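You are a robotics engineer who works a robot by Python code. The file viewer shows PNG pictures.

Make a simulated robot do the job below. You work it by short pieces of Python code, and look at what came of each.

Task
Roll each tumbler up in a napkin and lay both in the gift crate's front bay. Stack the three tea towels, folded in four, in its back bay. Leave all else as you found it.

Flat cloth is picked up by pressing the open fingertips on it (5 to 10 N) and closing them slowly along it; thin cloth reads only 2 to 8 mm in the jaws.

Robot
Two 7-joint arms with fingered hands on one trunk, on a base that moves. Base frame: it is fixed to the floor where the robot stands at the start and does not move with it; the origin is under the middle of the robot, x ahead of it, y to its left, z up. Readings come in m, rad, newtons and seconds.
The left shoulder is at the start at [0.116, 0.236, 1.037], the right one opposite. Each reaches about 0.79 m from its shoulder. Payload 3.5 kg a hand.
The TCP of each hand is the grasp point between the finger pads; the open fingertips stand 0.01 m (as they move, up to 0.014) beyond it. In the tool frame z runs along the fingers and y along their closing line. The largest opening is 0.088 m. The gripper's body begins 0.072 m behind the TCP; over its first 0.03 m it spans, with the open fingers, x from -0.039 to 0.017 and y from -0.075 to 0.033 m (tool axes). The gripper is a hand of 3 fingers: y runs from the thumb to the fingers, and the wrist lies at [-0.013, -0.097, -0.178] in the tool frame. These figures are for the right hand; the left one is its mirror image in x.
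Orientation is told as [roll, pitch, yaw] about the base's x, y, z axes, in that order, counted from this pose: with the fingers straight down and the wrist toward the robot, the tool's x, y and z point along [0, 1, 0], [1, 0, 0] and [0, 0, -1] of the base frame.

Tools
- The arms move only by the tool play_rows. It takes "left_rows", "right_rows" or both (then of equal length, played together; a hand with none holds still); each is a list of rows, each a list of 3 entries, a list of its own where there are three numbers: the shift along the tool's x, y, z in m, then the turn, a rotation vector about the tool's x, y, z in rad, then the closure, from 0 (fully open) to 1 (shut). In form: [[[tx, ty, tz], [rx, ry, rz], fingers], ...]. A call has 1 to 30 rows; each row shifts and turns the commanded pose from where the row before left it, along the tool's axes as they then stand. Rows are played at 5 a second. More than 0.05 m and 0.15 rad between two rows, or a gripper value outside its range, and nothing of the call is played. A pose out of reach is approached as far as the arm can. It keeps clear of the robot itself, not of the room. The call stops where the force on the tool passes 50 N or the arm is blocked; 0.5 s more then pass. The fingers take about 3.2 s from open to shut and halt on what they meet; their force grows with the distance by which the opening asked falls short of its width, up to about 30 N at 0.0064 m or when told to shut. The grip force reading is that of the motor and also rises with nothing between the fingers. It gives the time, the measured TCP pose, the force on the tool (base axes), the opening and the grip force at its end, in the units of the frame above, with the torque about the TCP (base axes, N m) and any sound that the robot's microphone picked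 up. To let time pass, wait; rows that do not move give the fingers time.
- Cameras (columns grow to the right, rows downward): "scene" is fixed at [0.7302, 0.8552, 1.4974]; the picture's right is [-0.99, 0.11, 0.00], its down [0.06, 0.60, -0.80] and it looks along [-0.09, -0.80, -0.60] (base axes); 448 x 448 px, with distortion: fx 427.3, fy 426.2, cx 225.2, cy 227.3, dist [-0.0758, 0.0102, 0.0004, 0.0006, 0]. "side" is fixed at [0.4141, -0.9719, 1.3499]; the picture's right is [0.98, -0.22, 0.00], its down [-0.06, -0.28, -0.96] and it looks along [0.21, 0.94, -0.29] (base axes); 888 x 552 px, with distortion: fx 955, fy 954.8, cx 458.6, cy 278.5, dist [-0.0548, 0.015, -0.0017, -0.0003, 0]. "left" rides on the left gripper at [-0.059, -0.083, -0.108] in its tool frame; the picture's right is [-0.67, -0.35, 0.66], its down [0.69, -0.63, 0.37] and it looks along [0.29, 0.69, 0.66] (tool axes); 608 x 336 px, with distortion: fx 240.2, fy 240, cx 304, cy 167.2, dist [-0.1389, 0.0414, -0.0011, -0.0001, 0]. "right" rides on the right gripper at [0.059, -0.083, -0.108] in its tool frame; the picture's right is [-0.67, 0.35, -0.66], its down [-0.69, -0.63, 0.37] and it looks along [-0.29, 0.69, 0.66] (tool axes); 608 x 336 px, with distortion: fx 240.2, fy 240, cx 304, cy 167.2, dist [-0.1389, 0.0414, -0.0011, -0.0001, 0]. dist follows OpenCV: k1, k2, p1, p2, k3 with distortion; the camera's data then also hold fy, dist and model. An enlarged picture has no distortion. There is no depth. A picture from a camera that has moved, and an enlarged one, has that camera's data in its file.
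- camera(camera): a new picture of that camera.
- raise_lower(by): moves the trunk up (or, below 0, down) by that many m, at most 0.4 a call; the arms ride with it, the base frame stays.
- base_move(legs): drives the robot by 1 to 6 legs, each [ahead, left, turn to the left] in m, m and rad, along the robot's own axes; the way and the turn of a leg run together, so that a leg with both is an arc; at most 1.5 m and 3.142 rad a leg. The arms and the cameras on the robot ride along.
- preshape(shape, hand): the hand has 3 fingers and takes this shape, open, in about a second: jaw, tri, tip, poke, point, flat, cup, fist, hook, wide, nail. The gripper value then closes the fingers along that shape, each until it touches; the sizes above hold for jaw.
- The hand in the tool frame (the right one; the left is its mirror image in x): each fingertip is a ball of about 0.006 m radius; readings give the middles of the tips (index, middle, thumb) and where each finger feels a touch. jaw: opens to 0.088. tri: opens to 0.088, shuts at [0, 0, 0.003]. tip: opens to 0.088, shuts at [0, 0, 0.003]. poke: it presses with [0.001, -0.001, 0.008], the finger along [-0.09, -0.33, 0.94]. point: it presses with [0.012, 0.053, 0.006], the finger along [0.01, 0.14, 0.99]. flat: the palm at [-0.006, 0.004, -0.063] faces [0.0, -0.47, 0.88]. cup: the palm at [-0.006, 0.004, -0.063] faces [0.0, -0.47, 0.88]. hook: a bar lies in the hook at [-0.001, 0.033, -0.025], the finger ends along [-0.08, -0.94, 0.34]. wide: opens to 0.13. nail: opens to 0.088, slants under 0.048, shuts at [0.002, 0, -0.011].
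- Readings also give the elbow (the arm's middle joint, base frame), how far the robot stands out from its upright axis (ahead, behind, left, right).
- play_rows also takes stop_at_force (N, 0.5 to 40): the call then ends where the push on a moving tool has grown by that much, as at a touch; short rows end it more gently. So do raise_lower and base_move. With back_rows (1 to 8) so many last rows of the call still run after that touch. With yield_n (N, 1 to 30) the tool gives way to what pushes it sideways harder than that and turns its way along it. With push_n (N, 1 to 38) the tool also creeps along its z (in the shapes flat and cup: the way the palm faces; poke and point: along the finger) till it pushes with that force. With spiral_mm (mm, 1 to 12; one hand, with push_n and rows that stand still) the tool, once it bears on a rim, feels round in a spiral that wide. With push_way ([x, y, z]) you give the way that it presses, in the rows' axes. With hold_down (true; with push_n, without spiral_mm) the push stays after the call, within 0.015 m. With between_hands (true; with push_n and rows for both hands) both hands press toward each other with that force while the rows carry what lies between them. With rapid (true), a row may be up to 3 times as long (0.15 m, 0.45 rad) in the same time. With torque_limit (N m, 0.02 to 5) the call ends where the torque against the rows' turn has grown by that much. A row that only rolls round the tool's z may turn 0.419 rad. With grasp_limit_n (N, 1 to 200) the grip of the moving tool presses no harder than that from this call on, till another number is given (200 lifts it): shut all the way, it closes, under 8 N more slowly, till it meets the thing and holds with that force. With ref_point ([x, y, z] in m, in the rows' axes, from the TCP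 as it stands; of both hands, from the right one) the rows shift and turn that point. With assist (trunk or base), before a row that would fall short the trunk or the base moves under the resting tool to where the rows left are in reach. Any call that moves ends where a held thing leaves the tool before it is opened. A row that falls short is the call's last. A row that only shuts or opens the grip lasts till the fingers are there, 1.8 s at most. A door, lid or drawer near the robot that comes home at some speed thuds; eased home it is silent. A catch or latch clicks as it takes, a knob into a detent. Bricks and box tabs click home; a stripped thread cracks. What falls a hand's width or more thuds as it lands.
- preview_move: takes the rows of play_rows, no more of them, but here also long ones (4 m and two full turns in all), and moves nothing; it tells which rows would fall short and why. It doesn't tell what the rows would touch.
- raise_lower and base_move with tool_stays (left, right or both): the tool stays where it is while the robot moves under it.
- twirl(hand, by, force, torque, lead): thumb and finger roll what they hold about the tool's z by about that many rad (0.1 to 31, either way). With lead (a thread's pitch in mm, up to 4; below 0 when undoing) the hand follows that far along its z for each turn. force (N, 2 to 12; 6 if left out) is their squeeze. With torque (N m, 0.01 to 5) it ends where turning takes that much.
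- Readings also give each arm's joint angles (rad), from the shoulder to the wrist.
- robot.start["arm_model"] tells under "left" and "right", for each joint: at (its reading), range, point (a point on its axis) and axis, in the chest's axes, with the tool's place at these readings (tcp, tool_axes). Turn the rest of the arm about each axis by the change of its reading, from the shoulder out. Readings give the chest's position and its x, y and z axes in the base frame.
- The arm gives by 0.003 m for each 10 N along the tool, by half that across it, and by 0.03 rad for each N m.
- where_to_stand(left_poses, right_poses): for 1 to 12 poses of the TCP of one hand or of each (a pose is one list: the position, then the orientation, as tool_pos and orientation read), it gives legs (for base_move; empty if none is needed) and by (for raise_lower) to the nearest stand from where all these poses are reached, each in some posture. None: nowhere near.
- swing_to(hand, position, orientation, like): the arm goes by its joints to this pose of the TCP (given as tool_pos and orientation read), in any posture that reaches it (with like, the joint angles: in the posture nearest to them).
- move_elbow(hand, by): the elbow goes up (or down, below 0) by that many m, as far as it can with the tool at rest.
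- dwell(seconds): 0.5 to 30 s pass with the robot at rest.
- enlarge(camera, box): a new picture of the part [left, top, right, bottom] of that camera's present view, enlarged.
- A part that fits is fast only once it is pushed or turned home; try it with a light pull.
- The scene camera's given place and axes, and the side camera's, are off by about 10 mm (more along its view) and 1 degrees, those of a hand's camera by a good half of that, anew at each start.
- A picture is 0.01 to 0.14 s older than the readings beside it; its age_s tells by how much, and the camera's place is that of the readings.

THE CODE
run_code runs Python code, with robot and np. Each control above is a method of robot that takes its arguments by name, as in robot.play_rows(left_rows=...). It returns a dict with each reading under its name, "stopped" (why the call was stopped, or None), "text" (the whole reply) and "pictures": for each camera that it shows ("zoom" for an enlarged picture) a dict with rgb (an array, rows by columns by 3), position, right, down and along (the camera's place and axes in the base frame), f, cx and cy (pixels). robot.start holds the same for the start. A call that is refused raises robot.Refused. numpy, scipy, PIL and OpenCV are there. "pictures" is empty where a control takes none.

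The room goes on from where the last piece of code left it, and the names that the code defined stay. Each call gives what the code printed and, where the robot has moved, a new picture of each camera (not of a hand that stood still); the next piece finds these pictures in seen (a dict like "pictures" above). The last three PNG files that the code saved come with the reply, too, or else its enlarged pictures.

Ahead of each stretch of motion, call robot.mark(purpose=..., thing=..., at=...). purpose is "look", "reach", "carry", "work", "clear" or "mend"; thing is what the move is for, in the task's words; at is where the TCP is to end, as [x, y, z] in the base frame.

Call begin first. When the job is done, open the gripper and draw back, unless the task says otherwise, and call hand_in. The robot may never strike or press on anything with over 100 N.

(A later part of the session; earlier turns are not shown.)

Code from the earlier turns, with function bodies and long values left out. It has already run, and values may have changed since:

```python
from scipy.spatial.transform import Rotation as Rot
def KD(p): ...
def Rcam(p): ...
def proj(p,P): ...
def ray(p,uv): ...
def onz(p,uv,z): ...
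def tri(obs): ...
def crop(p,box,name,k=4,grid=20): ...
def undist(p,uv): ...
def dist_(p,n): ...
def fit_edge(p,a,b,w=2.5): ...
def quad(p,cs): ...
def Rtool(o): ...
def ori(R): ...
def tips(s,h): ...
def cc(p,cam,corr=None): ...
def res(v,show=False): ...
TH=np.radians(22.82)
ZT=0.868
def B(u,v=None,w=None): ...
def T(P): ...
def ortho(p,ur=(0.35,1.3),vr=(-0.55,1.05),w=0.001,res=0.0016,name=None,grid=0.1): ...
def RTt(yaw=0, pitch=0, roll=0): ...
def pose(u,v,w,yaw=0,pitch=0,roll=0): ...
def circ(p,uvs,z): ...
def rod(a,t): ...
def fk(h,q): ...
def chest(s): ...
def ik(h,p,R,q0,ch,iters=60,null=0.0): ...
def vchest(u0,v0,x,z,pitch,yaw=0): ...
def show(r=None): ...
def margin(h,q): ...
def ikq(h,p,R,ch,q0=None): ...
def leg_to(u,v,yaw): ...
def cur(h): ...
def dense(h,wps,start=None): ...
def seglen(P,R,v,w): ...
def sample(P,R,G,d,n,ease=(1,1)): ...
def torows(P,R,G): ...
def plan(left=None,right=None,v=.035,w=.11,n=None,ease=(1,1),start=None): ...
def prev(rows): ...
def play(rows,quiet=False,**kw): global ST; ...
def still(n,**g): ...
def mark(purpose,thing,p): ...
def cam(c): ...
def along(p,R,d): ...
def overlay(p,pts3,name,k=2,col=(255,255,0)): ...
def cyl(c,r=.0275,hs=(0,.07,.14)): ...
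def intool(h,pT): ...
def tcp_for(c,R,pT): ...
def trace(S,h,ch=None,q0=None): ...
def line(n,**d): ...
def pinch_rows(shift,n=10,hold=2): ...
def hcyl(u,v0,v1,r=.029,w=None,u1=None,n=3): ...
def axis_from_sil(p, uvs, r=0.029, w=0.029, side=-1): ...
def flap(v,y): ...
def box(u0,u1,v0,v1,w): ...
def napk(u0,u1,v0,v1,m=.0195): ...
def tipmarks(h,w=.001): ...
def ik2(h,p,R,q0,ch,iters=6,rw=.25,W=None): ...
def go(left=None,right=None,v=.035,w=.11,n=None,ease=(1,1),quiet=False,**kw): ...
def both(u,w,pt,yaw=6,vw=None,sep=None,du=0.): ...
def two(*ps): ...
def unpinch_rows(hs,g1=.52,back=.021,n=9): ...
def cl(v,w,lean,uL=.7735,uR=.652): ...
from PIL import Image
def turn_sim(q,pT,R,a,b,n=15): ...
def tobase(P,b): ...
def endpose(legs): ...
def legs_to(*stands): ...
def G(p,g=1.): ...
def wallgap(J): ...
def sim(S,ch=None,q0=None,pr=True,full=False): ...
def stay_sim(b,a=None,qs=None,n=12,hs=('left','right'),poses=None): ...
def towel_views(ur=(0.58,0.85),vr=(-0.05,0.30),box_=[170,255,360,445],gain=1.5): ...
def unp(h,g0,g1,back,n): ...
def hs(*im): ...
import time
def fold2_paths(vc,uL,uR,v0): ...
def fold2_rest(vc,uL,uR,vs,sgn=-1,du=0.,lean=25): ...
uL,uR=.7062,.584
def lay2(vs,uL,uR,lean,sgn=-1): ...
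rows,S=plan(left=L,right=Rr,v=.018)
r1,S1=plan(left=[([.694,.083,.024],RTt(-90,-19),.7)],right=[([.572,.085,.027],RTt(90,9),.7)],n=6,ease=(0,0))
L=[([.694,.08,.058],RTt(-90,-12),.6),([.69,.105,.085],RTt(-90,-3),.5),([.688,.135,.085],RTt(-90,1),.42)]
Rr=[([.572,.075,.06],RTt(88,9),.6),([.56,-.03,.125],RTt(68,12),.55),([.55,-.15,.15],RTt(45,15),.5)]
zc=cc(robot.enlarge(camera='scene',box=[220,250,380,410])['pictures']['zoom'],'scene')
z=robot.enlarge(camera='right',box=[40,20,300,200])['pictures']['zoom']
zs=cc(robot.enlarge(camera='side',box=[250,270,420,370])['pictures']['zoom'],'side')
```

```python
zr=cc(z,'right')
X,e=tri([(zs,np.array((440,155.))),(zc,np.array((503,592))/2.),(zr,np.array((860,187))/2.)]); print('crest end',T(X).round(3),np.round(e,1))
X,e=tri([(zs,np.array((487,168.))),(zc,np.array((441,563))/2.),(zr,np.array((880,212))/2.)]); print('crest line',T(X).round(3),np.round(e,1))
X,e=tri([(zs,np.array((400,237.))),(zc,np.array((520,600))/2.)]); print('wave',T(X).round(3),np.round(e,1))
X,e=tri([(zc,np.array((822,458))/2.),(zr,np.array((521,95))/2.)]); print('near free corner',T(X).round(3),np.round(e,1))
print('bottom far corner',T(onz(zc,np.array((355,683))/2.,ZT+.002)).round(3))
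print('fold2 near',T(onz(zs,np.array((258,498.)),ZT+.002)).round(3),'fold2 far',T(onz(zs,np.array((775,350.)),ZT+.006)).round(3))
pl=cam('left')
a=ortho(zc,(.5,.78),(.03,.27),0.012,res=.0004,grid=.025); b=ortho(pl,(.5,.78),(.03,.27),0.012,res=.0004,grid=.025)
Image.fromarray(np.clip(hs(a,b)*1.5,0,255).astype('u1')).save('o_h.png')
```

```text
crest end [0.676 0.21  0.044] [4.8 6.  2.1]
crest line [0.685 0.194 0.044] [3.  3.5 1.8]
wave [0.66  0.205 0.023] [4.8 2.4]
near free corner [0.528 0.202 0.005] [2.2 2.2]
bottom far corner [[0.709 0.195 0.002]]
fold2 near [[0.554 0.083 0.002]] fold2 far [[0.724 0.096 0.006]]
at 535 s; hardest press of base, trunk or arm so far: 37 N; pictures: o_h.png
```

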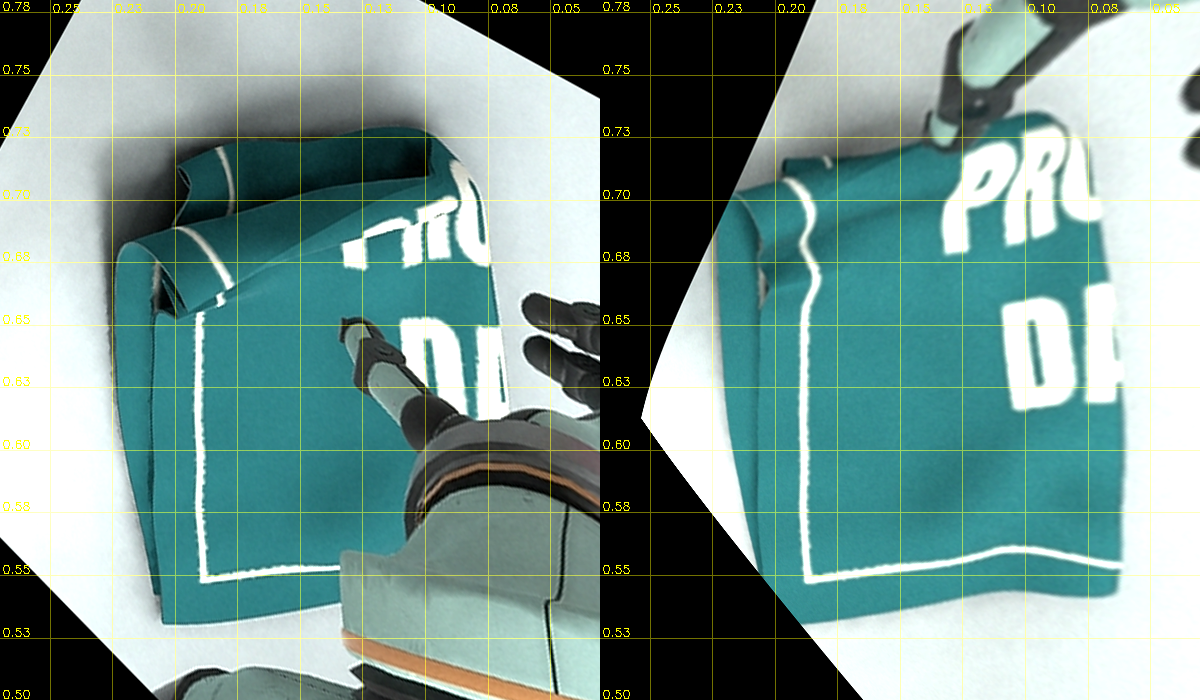

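```python
mark('reach','teal tea towel',[.697,.15,.016])
go(left=[([.658,.155,.058],RTt(-90,1),.38),([.657,.157,.036],RTt(-90,1),.38),([.68,.156,.031],RTt(-90,1),.38),([.699,.153,.025],RTt(-90,1),.38)],v=.014)
zc=cc(robot.enlarge(camera='scene',box=[220,250,380,410])['pictures']['zoom'],'scene')
Image.fromarray(np.clip(zc['rgb']*1.6,0,255).astype('u1')).resize((896,896)).save('a_zoom.png')
zs=cc(robot.enlarge(camera='side',box=[250,270,420,370])['pictures']['zoom'],'side')
Image.fromarray(np.clip(zs['rgb']*1.4,0,255).astype('u1')).save('a_s.png')
pl=cam('left')
a=ortho(zc,(.5,.78),(.03,.27),0.01,res=.0004,grid=.025); b=ortho(pl,(.5,.78),(.03,.27),0.01,res=.0004,grid=.025)
Image.fromarray(np.clip(hs(a,b)*1.5,0,255).astype('u1')).save('o_h.png')
```

```text
left BAD n 10 err 0.000 margin 0.68 min|j6| 1.96 low elbow [0.45 0.4  0.09] wall 0.377 q [ 1.52  0.47 -0.44  0.93  2.06 -1.96 -0.32]
Traceback (most recent call last):
  File "code179", line 2, in <module>
    go(left=[([.658,.155,.058],RTt(-90,1),.38),([.657,.157,.036],RTt(-90,1),.38),([.68,.156,.031],RTt(-90,1),.38),([.699,.153,.025],RTt(-90,1),.38)],v=.014)
    ~~^^^^^^^^^^^^^^^^^^^^^^^^^^^^^^^^^^^^^^^^^^^^^^^^^^^^^^^^^^^^^^^^^^^^^^^^^^^^^^^^^^^^^^^^^^^^^^^^^^^^^^^^^^^^^^^^^^^^^^^^^^^^^^^^^^^^^^^^^^^^^^^^^^^^^^
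  File "code68", line 18, in go
    if not sim.ok: raise RuntimeError('path rejected')
                   ^^^^^^^^^^^^^^^^^^^^^^^^^^^^^^^^^^^
RuntimeError: path rejected
at 535 s; hardest press of base, trunk or arm so far: 37 N; pictures: none, as the robot has not moved
```

```python
mark('reach','teal tea towel',[.697,.15,.016])
ST=robot.move_elbow(hand='left',by=.07); print(T(np.array(ST['left_elbow'])).round(3))
go(left=[([.658,.155,.058],RTt(-90,1),.38),([.657,.157,.036],RTt(-90,1),.38),([.68,.156,.031],RTt(-90,1),.38),([.699,.153,.025],RTt(-90,1),.38)],v=.014)
zc=cc(robot.enlarge(camera='scene',box=[220,250,380,410])['pictures']['zoom'],'scene')
Image.fromarray(np.clip(zc['rgb']*1.6,0,255).astype('u1')).resize((896,896)).save('a_zoom.png')
zs=cc(robot.enlarge(camera='side',box=[250,270,420,370])['pictures']['zoom'],'side')
Image.fromarray(np.clip(zs['rgb']*1.4,0,255).astype('u1')).save('a_s.png')
pl=cam('left')
a=ortho(zc,(.5,.78),(.03,.27),0.01,res=.0004,grid=.025); b=ortho(pl,(.5,.78),(.03,.27),0.01,res=.0004,grid=.025)
Image.fromarray(np.clip(hs(a,b)*1.5,0,255).astype('u1')).save('o_h.png')
```

```text
[0.46  0.394 0.215]
left ok n 10 err 0.000 margin 0.31 min|j6| 1.43 low elbow [0.46 0.4  0.18] wall 0.331 q [ 1.74  0.69 -1.14  0.94  2.5  -1.53 -0.57]
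t 538.7 stopped: None
left T [0.6991 0.1525 0.0242] z [-0.   -0.02 -1.  ] y [-0.   -1.    0.02] F [-3.8 -0.1  1.7] w 0.0531 ff 0.0 q [ 1.74  0.69 -1.15  0.96  2.49 -1.51 -0.56] elb [0.46 0.4  0.18]
right T [ 0.5493 -0.1499  0.1505] z [ 0.18  0.18 -0.97] y [0.68 0.68 0.26] F [ 1.   0.9 -0.1] w 0.0432 ff 0.1 q [ 1.19  1.83 -0.58  2.11  2.26 -0.91  0.16] elb [ 0.22 -0.42  0.26]
base [0.0489 0.0941] 0.2 chest [0.107  0.0955 0.172 ] pitch 16.5 [-0.127, 0.327]
left joints allow a turn about the tool's z of : [0.349, -3.142]
hardest press of base, trunk or arm so far : 37 N
stops so far : 3
at 539 s; hardest press of base, trunk or arm so far: 37 N; pictures: scene, left, side, a_zoom.png, a_s.png, o_h.png
```

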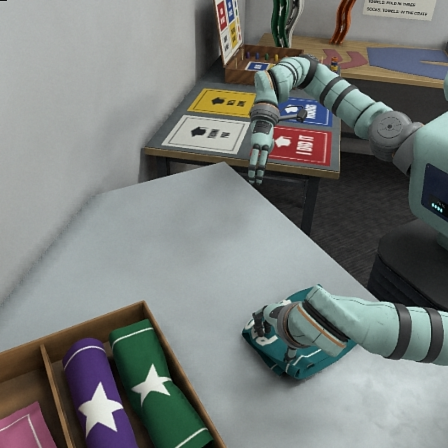

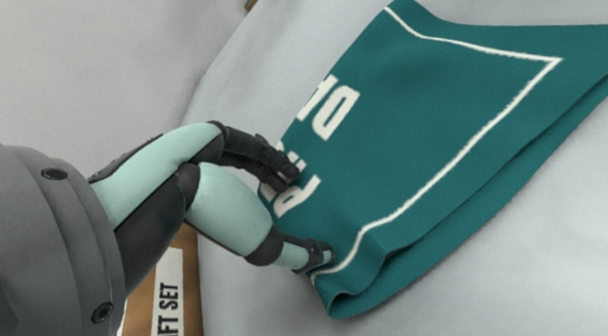

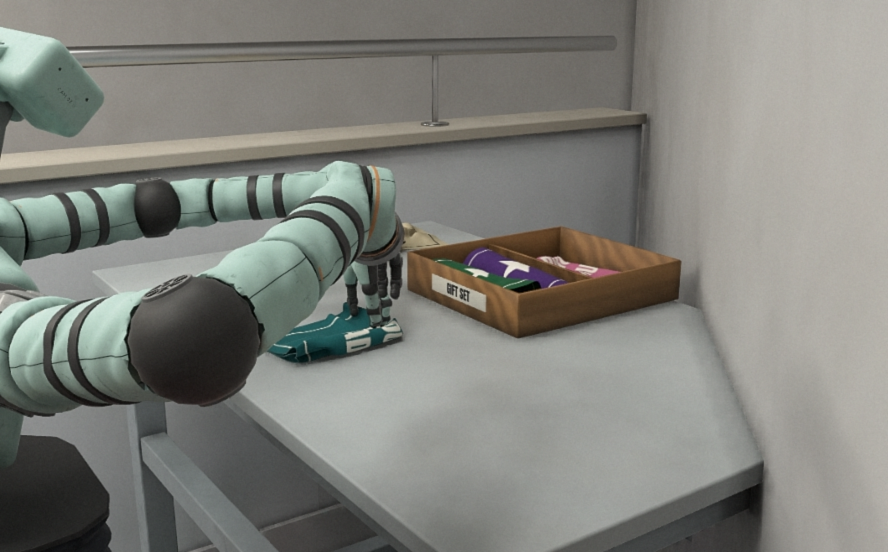

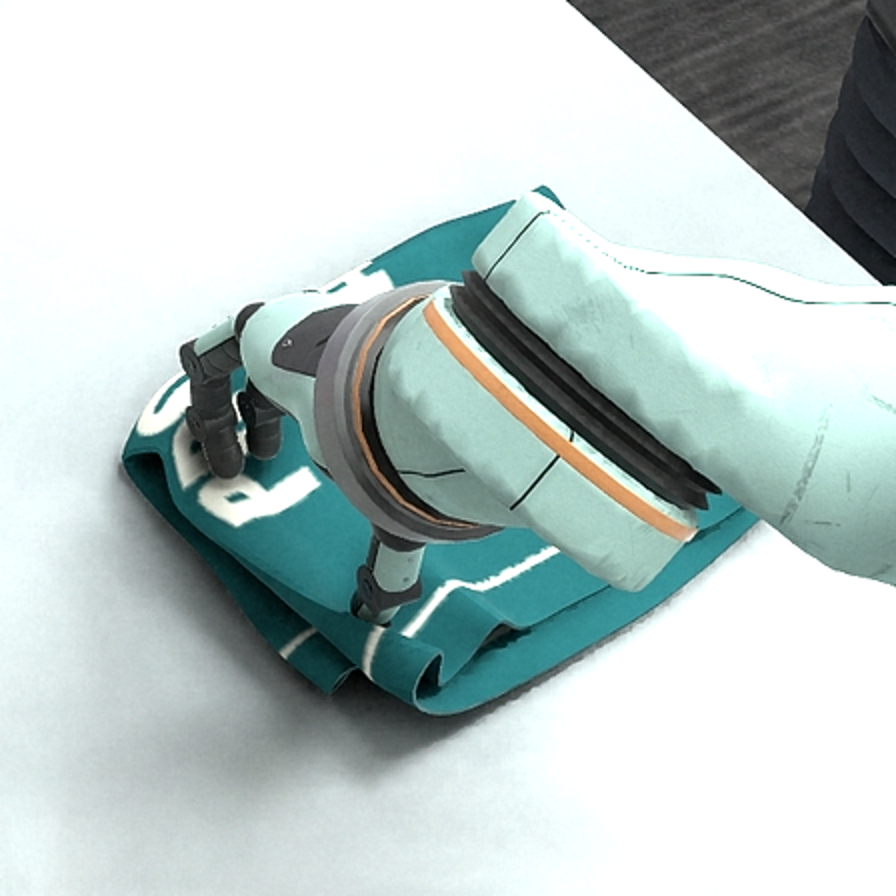

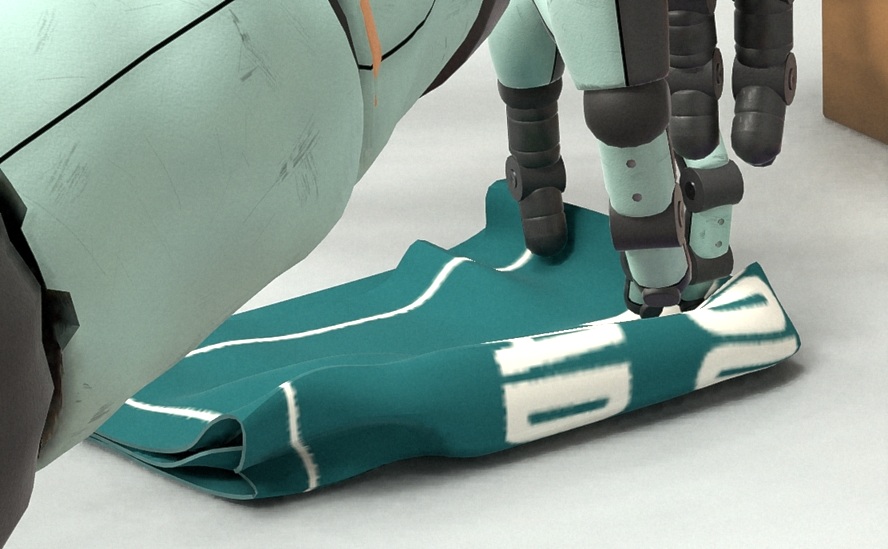

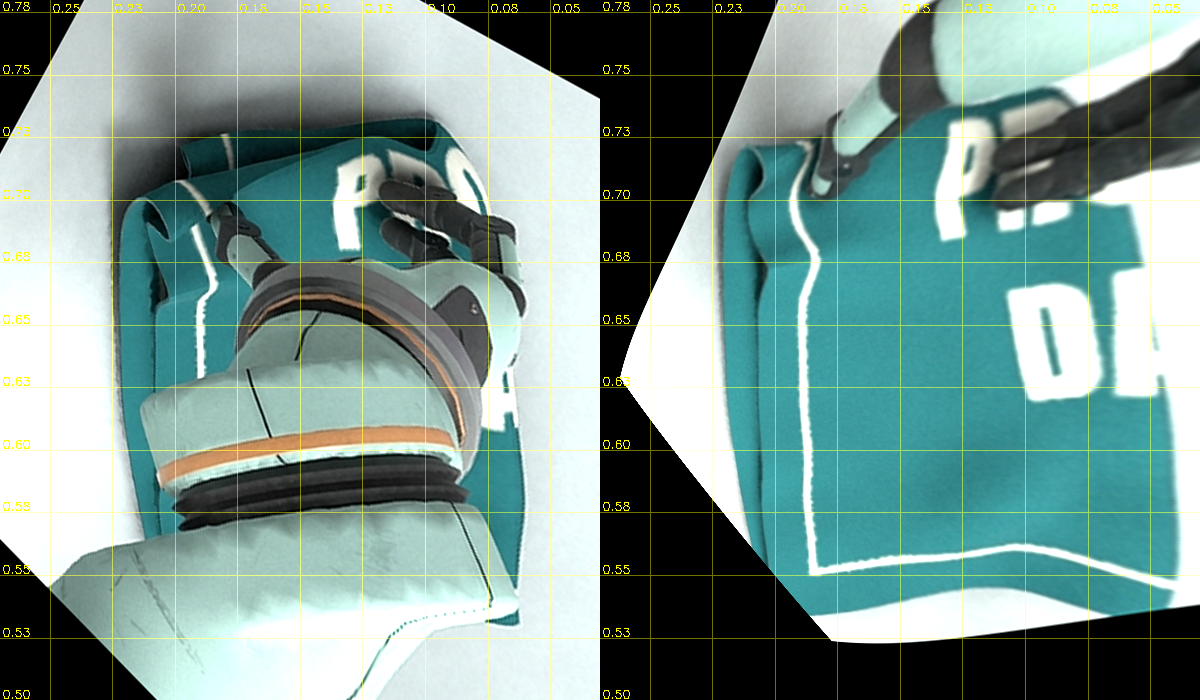

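```python
mark('work','teal tea towel',[.70,.149,.0145])
play(line(3,left=[.001,-.003,-.0065]),quiet=True)
play(still(6,left=.38),push_n=9.5,quiet=True)
print(T(tips(ST,'left')).round(4))
zc=cc(robot.enlarge(camera='scene',box=[220,270,340,390])['pictures']['zoom'],'scene')
Image.fromarray(np.clip(zc['rgb']*1.6,0,255).astype('u1')).resize((896,896)).save('a_zoom0.png')
play(pinch_rows({'left':0.},n=12,hold=2),push_n=9.5)
print(T(tips(ST,'left')).round(4))
zc=cc(robot.enlarge(camera='scene',box=[220,270,340,390])['pictures']['zoom'],'scene')
Image.fromarray(np.clip(zc['rgb']*1.6,0,255).astype('u1')).resize((896,896)).save('a_zoom.png')
```

```text
[[0.6951 0.1165 0.0101]
 [0.709  0.116  0.0108]
 [0.7007 0.183  0.0105]]
t 546.0 stopped: None
left T [0.6998 0.1491 0.0117] z [-0.   -0.02 -1.  ] y [-0.   -1.    0.02] F [-3.8 -0.  10.2] w 0.0093 ff 30.0 q [ 1.72  0.67 -1.14  0.93  2.48 -1.5  -0.59] elb [0.46 0.39 0.17]
right T [ 0.5484 -0.1499  0.1508] z [ 0.19  0.18 -0.97] y [0.68 0.68 0.26] F [0.2 0.3 0. ] w 0.0432 ff 0.0 q [ 1.19  1.82 -0.58  2.1   2.26 -0.92  0.16] elb [ 0.23 -0.42  0.25]
base [0.0488 0.0941] 0.2 chest [0.105  0.0954 0.1721] pitch 16.4 [-0.127, 0.327]
left_mean force : [-2.05, -1.0, 8.77]
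right_mean force : [0.31, 0.78, -0.22]
left joints allow a turn about the tool's z of : [0.349, -3.142]
hardest press of base, trunk or arm so far : 37 N
stops so far : 3
[[0.6961 0.1378 0.0087]
 [0.7077 0.1392 0.0095]
 [0.6982 0.151  0.012 ]]
at 546 s; hardest press of base, trunk or arm so far: 37 N; pictures: scene, left, side, a_zoom0.png, a_zoom.png
```

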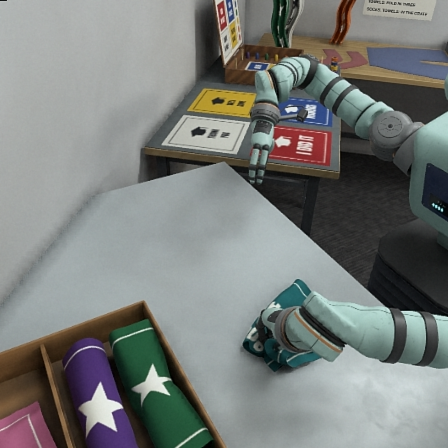

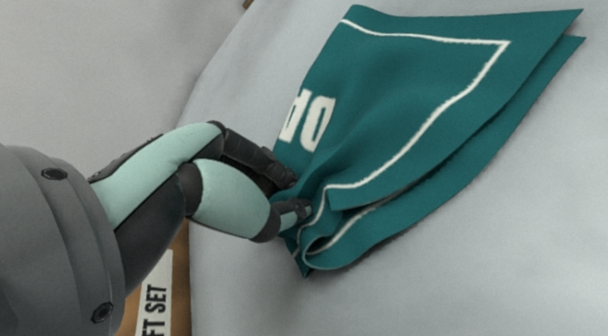

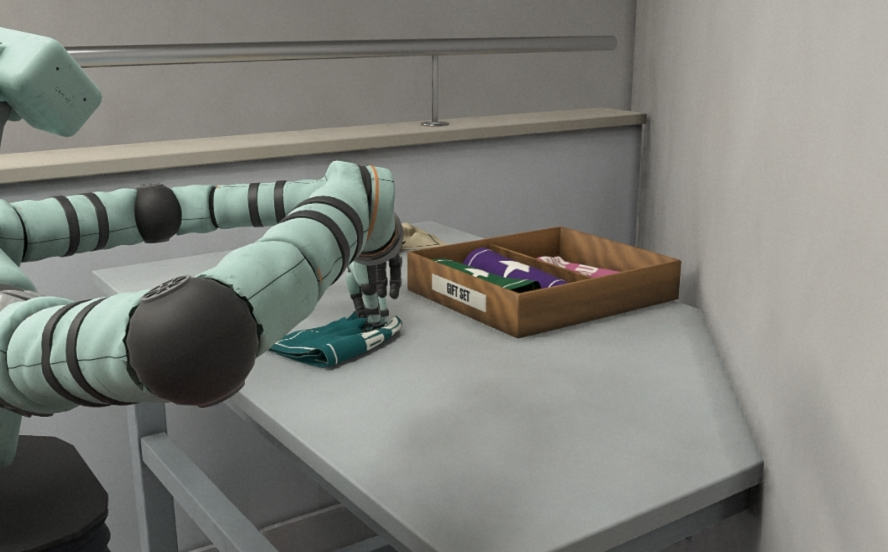

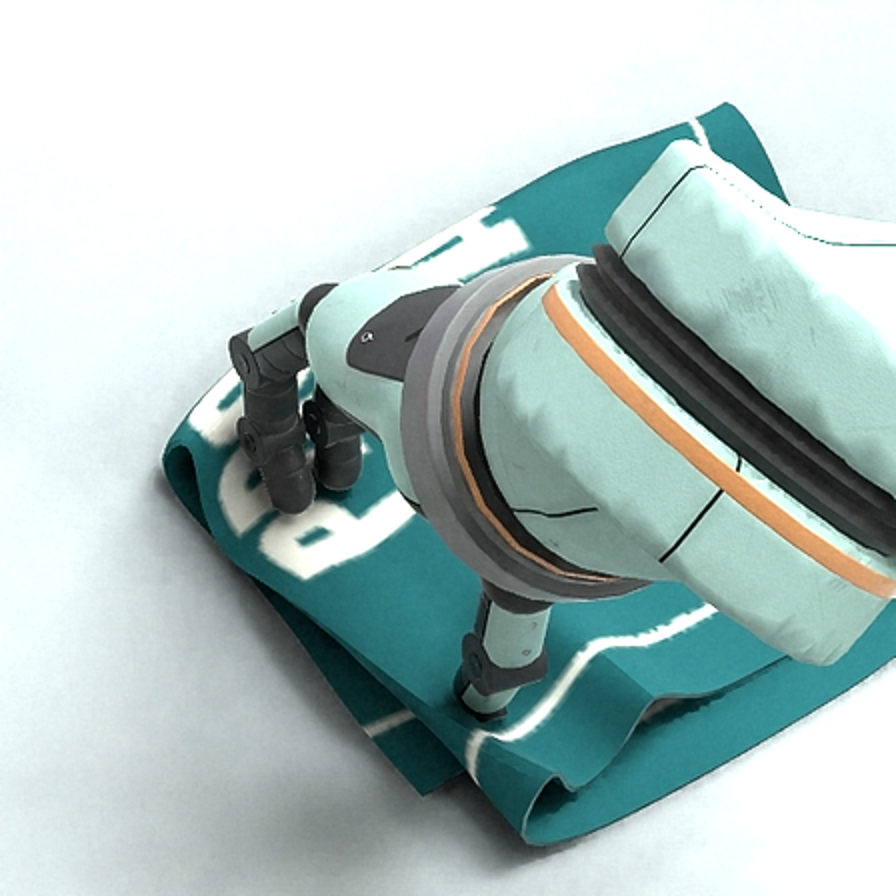

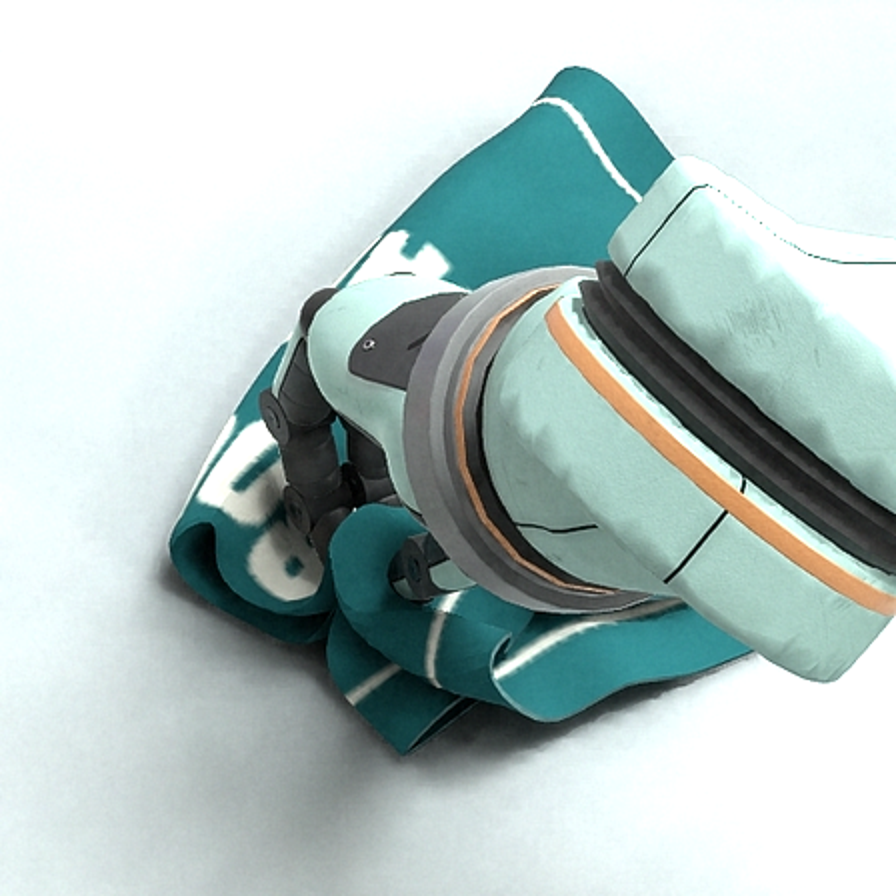

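```python
mark('carry','teal tea towel',[.69,.08,.245])
Lp=[([.697,.148,.04],RTt(-90,1),1.),([.675,.135,.12],RTt(-85,2),1.),([.675,.105,.195],RTt(-72,5),1.),([.69,.08,.245],RTt(-55,10),1.)]
go(left=Lp,v=.025,w=.07)
time.sleep(1)
zs=cc(robot.enlarge(camera='side',box=[280,130,470,330])['pictures']['zoom'],'side')
Image.fromarray(np.clip(zs['rgb']*1.4,0,255).astype('u1')).save('a_s.png')
zc=cc(robot.enlarge(camera='scene',box=[200,180,340,320])['pictures']['zoom'],'scene')
Image.fromarray(np.clip(zc['rgb']*1.6,0,255).astype('u1')).resize((896,896)).save('a_zoom.png')
```

```text
left ok n 15 err 0.000 margin 0.33 min|j6| 1.25 low elbow [0.46 0.39 0.17] wall 0.365 q [ 2.18  0.78 -1.27  1.13  2.28 -1.25  0.27]
t 549.6 stopped: None
left T [0.6903 0.0791 0.2409] z [ 0.1  -0.14 -0.99] y [ 0.57 -0.8   0.17] F [-1.8  0.   0. ] w 0.0081 ff 30.0 q [ 2.18  0.78 -1.28  1.15  2.26 -1.24  0.29] elb [0.43 0.39 0.31]
right T [ 0.5492 -0.1498  0.1506] z [ 0.18  0.18 -0.97] y [0.68 0.68 0.26] F [0.2 0.1 0. ] w 0.0432 ff 0.1 q [ 1.19  1.83 -0.58  2.11  2.26 -0.92  0.16] elb [ 0.22 -0.42  0.25]
base [0.0489 0.0941] 0.2 chest [0.1067 0.0954 0.1719] pitch 16.5 [-0.126, 0.328]
left joints allow a turn about the tool's z of : [0.698, -1.92]
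hardest press of base, trunk or arm so far : 37 N
stops so far : 3
at 550 s; hardest press of base, trunk or arm so far: 37 N; pictures: scene, left, side, a_s.png, a_zoom.png
```

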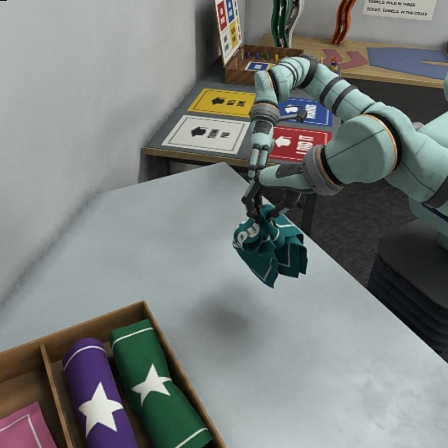

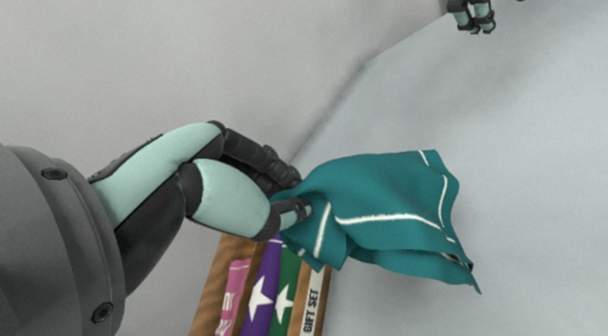

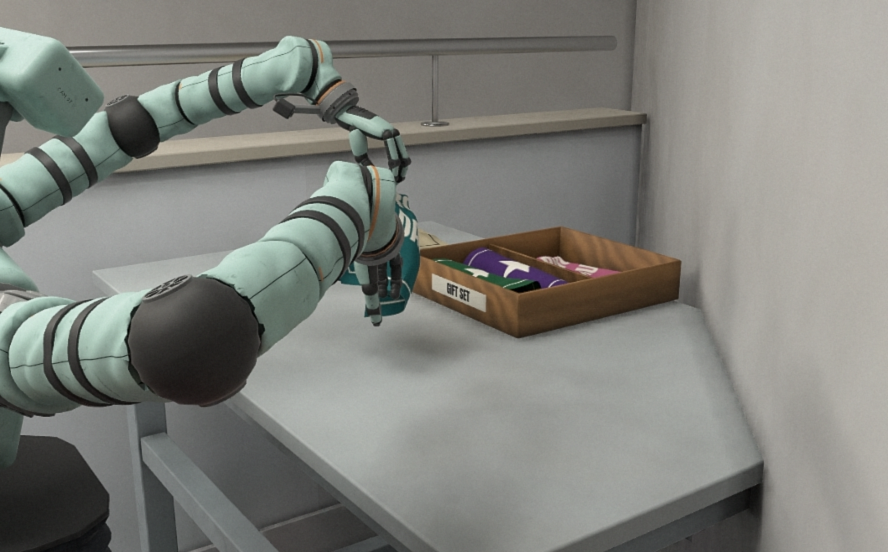

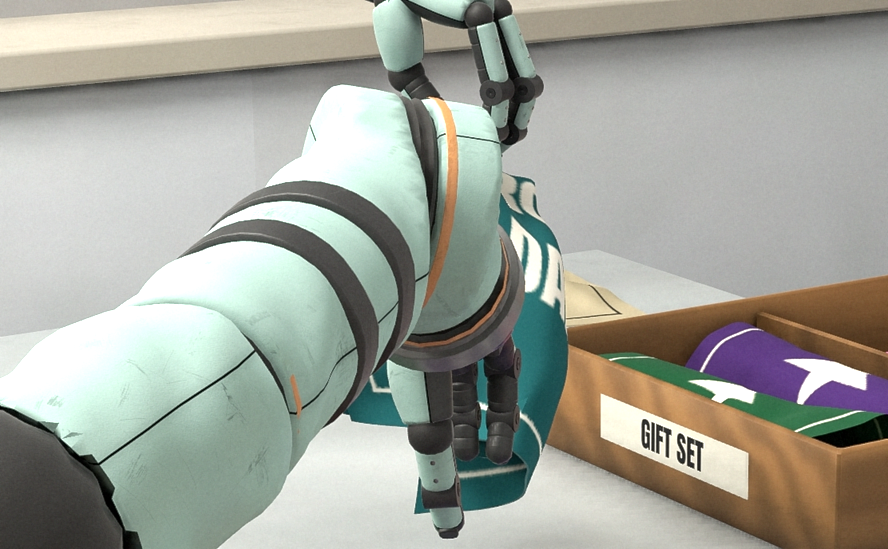

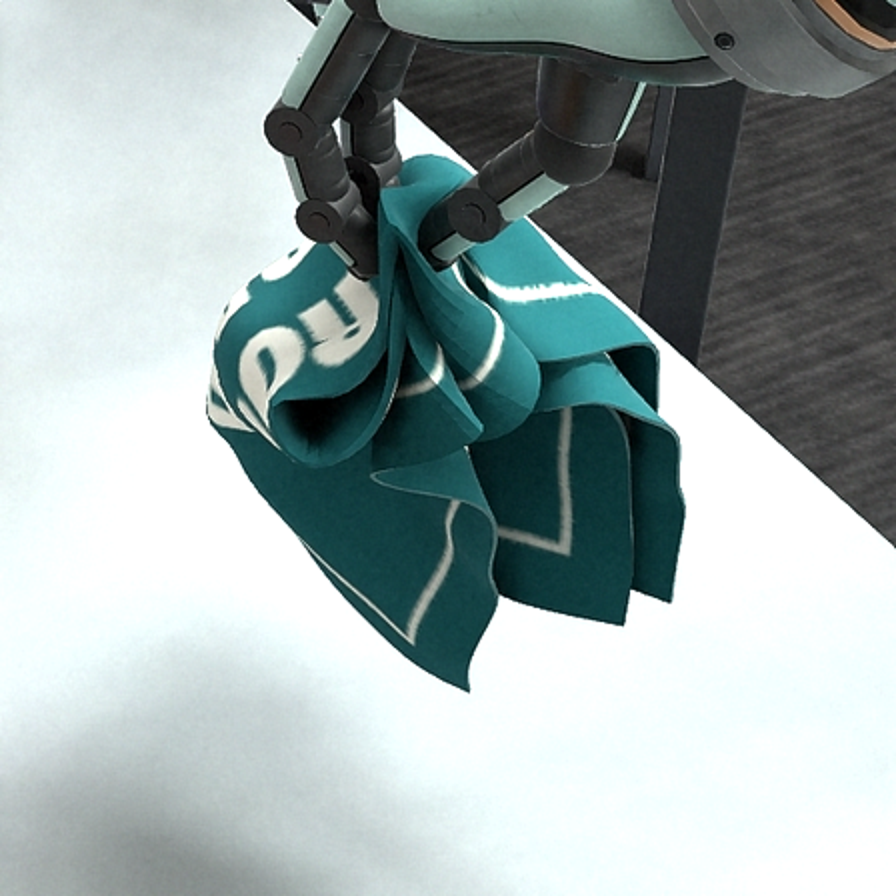

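```python
import inspect
p1=cam('scene');p2=cam('side');p3=cam('left');p4=cam('right')
Image.fromarray(p1['rgb']).save('a.png');Image.fromarray(p2['rgb']).save('b.png');Image.fromarray(np.vstack([p3['rgb'],p4['rgb']])).save('c.png')
```

```text
at 550 s; hardest press of base, trunk or arm so far: 37 N; pictures: a.png, b.png, c.png
```

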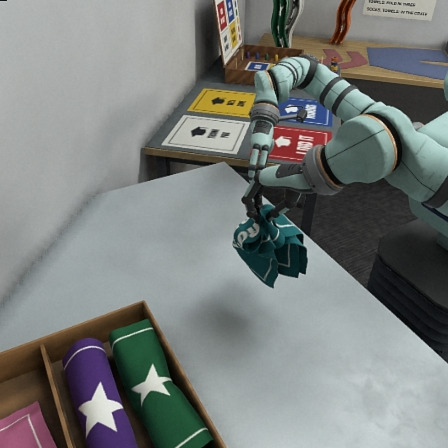

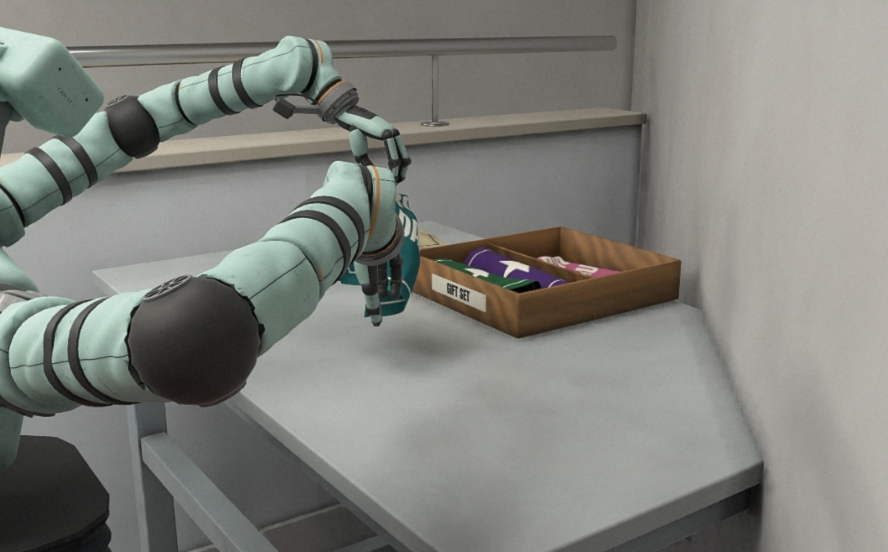

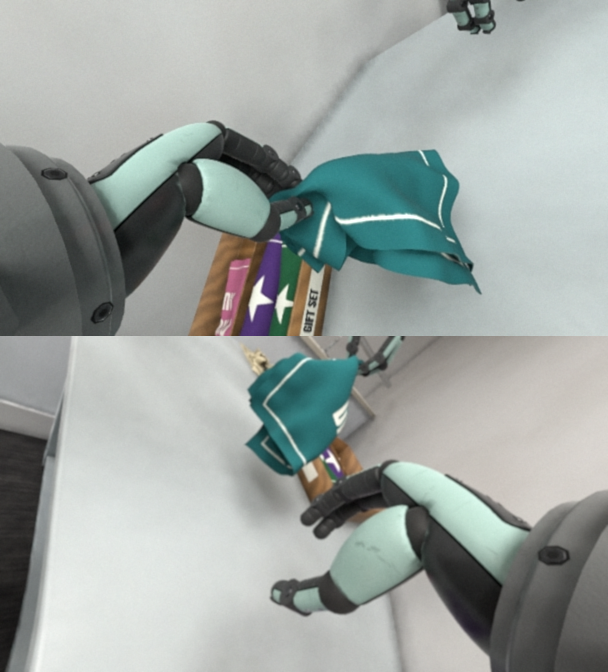

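```python
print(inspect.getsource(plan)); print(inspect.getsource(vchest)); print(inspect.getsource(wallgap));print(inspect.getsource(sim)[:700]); show()
z1=cc(robot.enlarge(camera='scene',box=[200,170,340,310])['pictures']['zoom'],'scene')
z2=cc(robot.enlarge(camera='side',box=[300,150,500,350])['pictures']['zoom'],'side')
Image.fromarray(z1['rgb']).save('a.png');Image.fromarray(z2['rgb']).save('b.png')
```

```text
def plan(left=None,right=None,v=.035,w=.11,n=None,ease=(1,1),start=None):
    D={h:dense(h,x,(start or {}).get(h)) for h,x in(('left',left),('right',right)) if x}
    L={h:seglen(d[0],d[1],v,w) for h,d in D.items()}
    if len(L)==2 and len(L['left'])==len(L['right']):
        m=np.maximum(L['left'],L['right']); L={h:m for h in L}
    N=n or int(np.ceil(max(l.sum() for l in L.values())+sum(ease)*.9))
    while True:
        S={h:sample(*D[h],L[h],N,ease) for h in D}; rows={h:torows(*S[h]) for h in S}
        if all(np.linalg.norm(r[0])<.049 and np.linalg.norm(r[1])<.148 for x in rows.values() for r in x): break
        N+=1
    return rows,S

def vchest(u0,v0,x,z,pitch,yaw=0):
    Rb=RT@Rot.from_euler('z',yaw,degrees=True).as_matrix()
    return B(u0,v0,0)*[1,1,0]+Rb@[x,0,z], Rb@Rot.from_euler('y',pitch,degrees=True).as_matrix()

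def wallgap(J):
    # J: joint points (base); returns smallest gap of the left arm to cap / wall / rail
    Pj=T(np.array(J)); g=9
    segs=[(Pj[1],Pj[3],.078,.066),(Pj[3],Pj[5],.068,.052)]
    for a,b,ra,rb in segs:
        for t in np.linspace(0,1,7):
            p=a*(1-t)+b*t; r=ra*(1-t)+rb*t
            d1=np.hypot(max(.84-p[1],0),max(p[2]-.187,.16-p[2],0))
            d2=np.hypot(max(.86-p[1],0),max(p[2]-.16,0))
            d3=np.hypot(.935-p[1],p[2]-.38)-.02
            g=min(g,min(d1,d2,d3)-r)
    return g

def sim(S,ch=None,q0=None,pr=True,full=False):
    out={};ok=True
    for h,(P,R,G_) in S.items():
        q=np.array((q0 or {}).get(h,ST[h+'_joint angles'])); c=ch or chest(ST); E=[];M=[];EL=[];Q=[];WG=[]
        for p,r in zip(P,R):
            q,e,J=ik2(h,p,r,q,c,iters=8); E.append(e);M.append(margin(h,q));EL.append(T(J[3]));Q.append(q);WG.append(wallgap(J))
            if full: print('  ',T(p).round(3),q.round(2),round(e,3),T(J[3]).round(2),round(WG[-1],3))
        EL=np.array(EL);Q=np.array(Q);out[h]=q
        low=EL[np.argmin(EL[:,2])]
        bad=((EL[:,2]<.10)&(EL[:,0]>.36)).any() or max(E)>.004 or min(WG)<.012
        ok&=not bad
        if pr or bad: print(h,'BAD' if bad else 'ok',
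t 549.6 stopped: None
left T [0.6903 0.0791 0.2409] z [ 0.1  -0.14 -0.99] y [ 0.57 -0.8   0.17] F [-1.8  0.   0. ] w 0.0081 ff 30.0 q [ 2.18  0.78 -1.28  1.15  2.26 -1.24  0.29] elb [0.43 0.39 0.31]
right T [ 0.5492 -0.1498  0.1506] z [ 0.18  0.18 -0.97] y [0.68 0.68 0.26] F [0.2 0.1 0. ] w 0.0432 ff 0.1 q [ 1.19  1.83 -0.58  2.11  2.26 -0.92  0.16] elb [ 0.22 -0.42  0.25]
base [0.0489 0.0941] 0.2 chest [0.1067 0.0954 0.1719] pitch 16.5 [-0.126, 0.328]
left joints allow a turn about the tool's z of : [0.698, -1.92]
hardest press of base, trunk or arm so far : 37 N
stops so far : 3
at 550 s; hardest press of base, trunk or arm so far: 37 N; pictures: a.png, b.png
```

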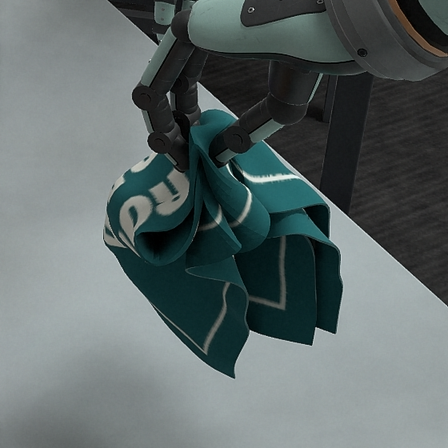

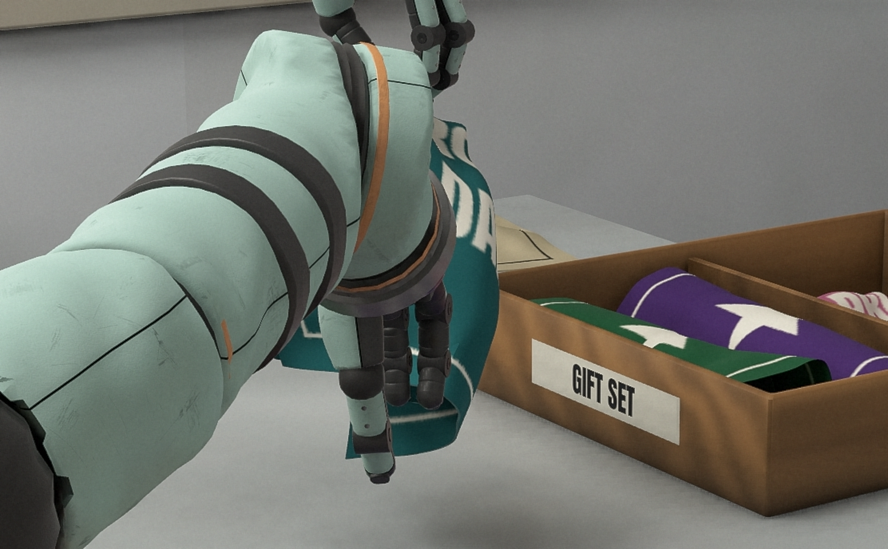

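```python
def ride(b,h):
    x,y,hd=ST['robot x, y, heading']; a=T(np.array([x,y,0])).ravel(); ya=np.degrees(hd-TH)
    p,R=cur(h); pT=T(p); Rz=Rot.from_euler('z',b[2]-ya,degrees=True).as_matrix()
    q=Rz@(pT-[a[0],a[1],0])+[b[0],b[1],0]
    return B(q),Rz@R
for b1 in [(.13,.16,-12),(.14,.17,-14),(.15,.16,-10)]:
    pl=ride(b1,'left'); print(b1,T(pl[0]))
    qs,ch=stay_sim((.155,.15,-46),a=b1,hs=('left',),poses={'left':pl})
    qs,ch=stay_sim((.183,.21,-64),a=(.155,.15,-46),qs=qs,hs=('left',),poses={'left':pl})
    rows,S=plan(left=[([.93,.05,.26],RTt(-25,14)),([1.07,.09,.245],RTt(-3,17)),([1.115,.098,.19],RTt(0,9))],start={'left':pl})
    q=sim(S,ch,qs)
print(T(ride((.183,.21,-64),'right')[0]))
```

```text
(0.13, 0.16, -12) [0.7538 0.0103 0.2409]
left q [ 2.16  1.87 -1.34  1.9   2.25 -1.35  0.6 ] err 0.000 elb [0.64 0.39 0.29] wall first/min/last [0.401 0.395 0.396]
left q [ 2.17  2.22 -1.28  2.05  2.25 -1.53  0.79] err 0.000 elb [0.68 0.38 0.25] wall first/min/last [0.396 0.395 0.398]
left ok n 15 err 0.000 margin 0.34 min|j6| 1.36 low elbow [0.68 0.38 0.25] wall 0.398 q [ 1.87  1.63 -1.39  0.58  1.64 -1.36  0.9 ]
(0.14, 0.17, -14) [ 0.7582 -0.0014  0.2409]
left q [ 2.14  1.83 -1.33  1.85  2.26 -1.33  0.55] err 0.000 elb [0.64 0.38 0.29] wall first/min/last [0.397 0.397 0.407]
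left q [ 2.15  2.19 -1.28  2.01  2.25 -1.5   0.73] err 0.000 elb [0.68 0.37 0.26] wall first/min/last [0.407 0.404 0.407]
left ok n 16 err 0.000 margin 0.38 min|j6| 1.37 low elbow [0.68 0.37 0.26] wall 0.407 q [ 1.86  1.63 -1.37  0.58  1.64 -1.37  0.9 ]
(0.15, 0.16, -10) [0.7787 0.0321 0.2409]
left q [ 2.13  1.91 -1.33  1.84  2.27 -1.36  0.53] err 0.000 elb [0.63 0.4  0.28] wall first/min/last [0.396 0.383 0.386]
left q [ 2.14  2.27 -1.27  2.    2.27 -1.53  0.7 ] err 0.000 elb [0.67 0.39 0.25] wall first/min/last [0.386 0.383 0.385]
left ok n 15 err 0.000 margin 0.29 min|j6| 1.37 low elbow [0.67 0.39 0.25] wall 0.385 q [ 1.84  1.63 -1.33  0.58  1.62 -1.37  0.9 ]
[ 0.1816 -0.3466  0.1506]
at 550 s; hardest press of base, trunk or arm so far: 37 N; pictures: none, as the robot has not moved
```

```python
mark('carry','teal tea towel',[.758,0,.241])
ST=robot.base_move(legs=legs_to((.14,.165,-14))); print(ST['stopped'])
if not ST['stopped']:
    ST=robot.base_move(legs=legs_to((.155,.15,-46),(.183,.21,-64)),tool_stays='left')
show()
```

```text
None
t 559.8 stopped: None
left T [ 0.7578 -0.0062  0.2401] z [ 0.07 -0.16 -0.99] y [ 0.35 -0.92  0.17] F [-0.6  0.9  0.8] w 0.0081 ff 30.5 q [ 2.17  2.15 -1.3   2.01  2.23 -1.49  0.75] elb [0.69 0.37 0.26]
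right T [ 0.185  -0.3455  0.1508] z [ 0.25 -0.09 -0.97] y [ 0.91 -0.31  0.26] F [-0.5 -0.8  0.6] w 0.0432 ff 0.0 q [ 1.19  1.82 -0.58  2.1   2.26 -0.92  0.16] elb [-0.2  -0.18  0.25]
base [0.1815 0.2117] -63.7 chest [0.2093 0.1611 0.1723] pitch 16.4 [-0.127, 0.328]
hardest press of base, trunk or arm so far : 37 N
stops so far : 3
at 560 s; hardest press of base, trunk or arm so far: 37 N; pictures: scene, right, left, side
```

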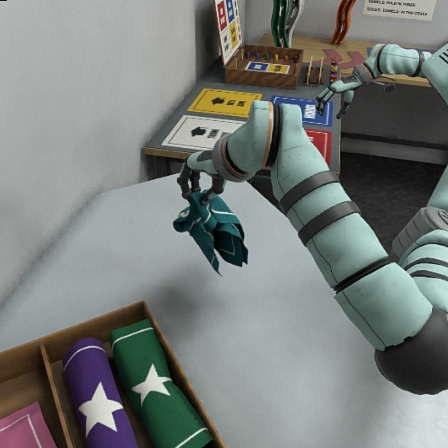

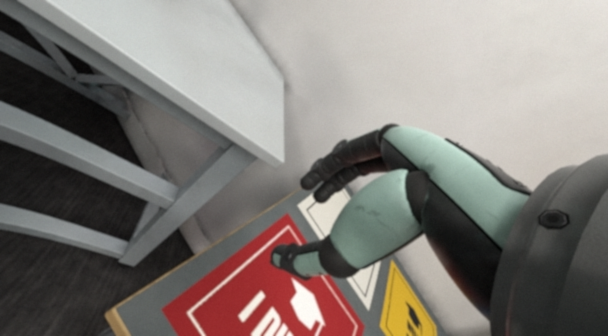

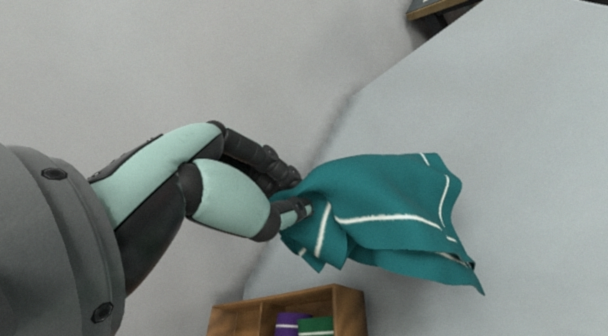

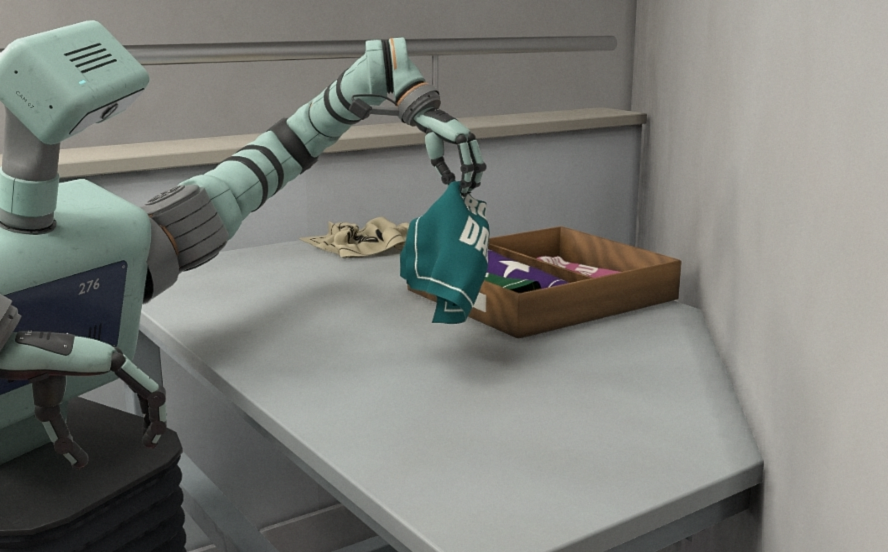

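```python
z1=cc(robot.enlarge(camera='scene',box=[150,170,270,290])['pictures']['zoom'],'scene')
z2=cc(robot.enlarge(camera='side',box=[360,160,540,340])['pictures']['zoom'],'side')
Image.fromarray(z1['rgb']).save('a.png');Image.fromarray(z2['rgb']).save('b.png'); print(z1['rgb'].shape,z2['rgb'].shape)
zl=cc(robot.enlarge(camera='left',box=[260,110,500,320])['pictures']['zoom'],'left');Image.fromarray(zl['rgb']).save('c.png');print(zl['rgb'].shape)
```

```text
(448, 448, 3) (549, 888, 3)
(333, 608, 3)
at 562 s; hardest press of base, trunk or arm so far: 37 N; pictures: a.png, b.png, c.png
```

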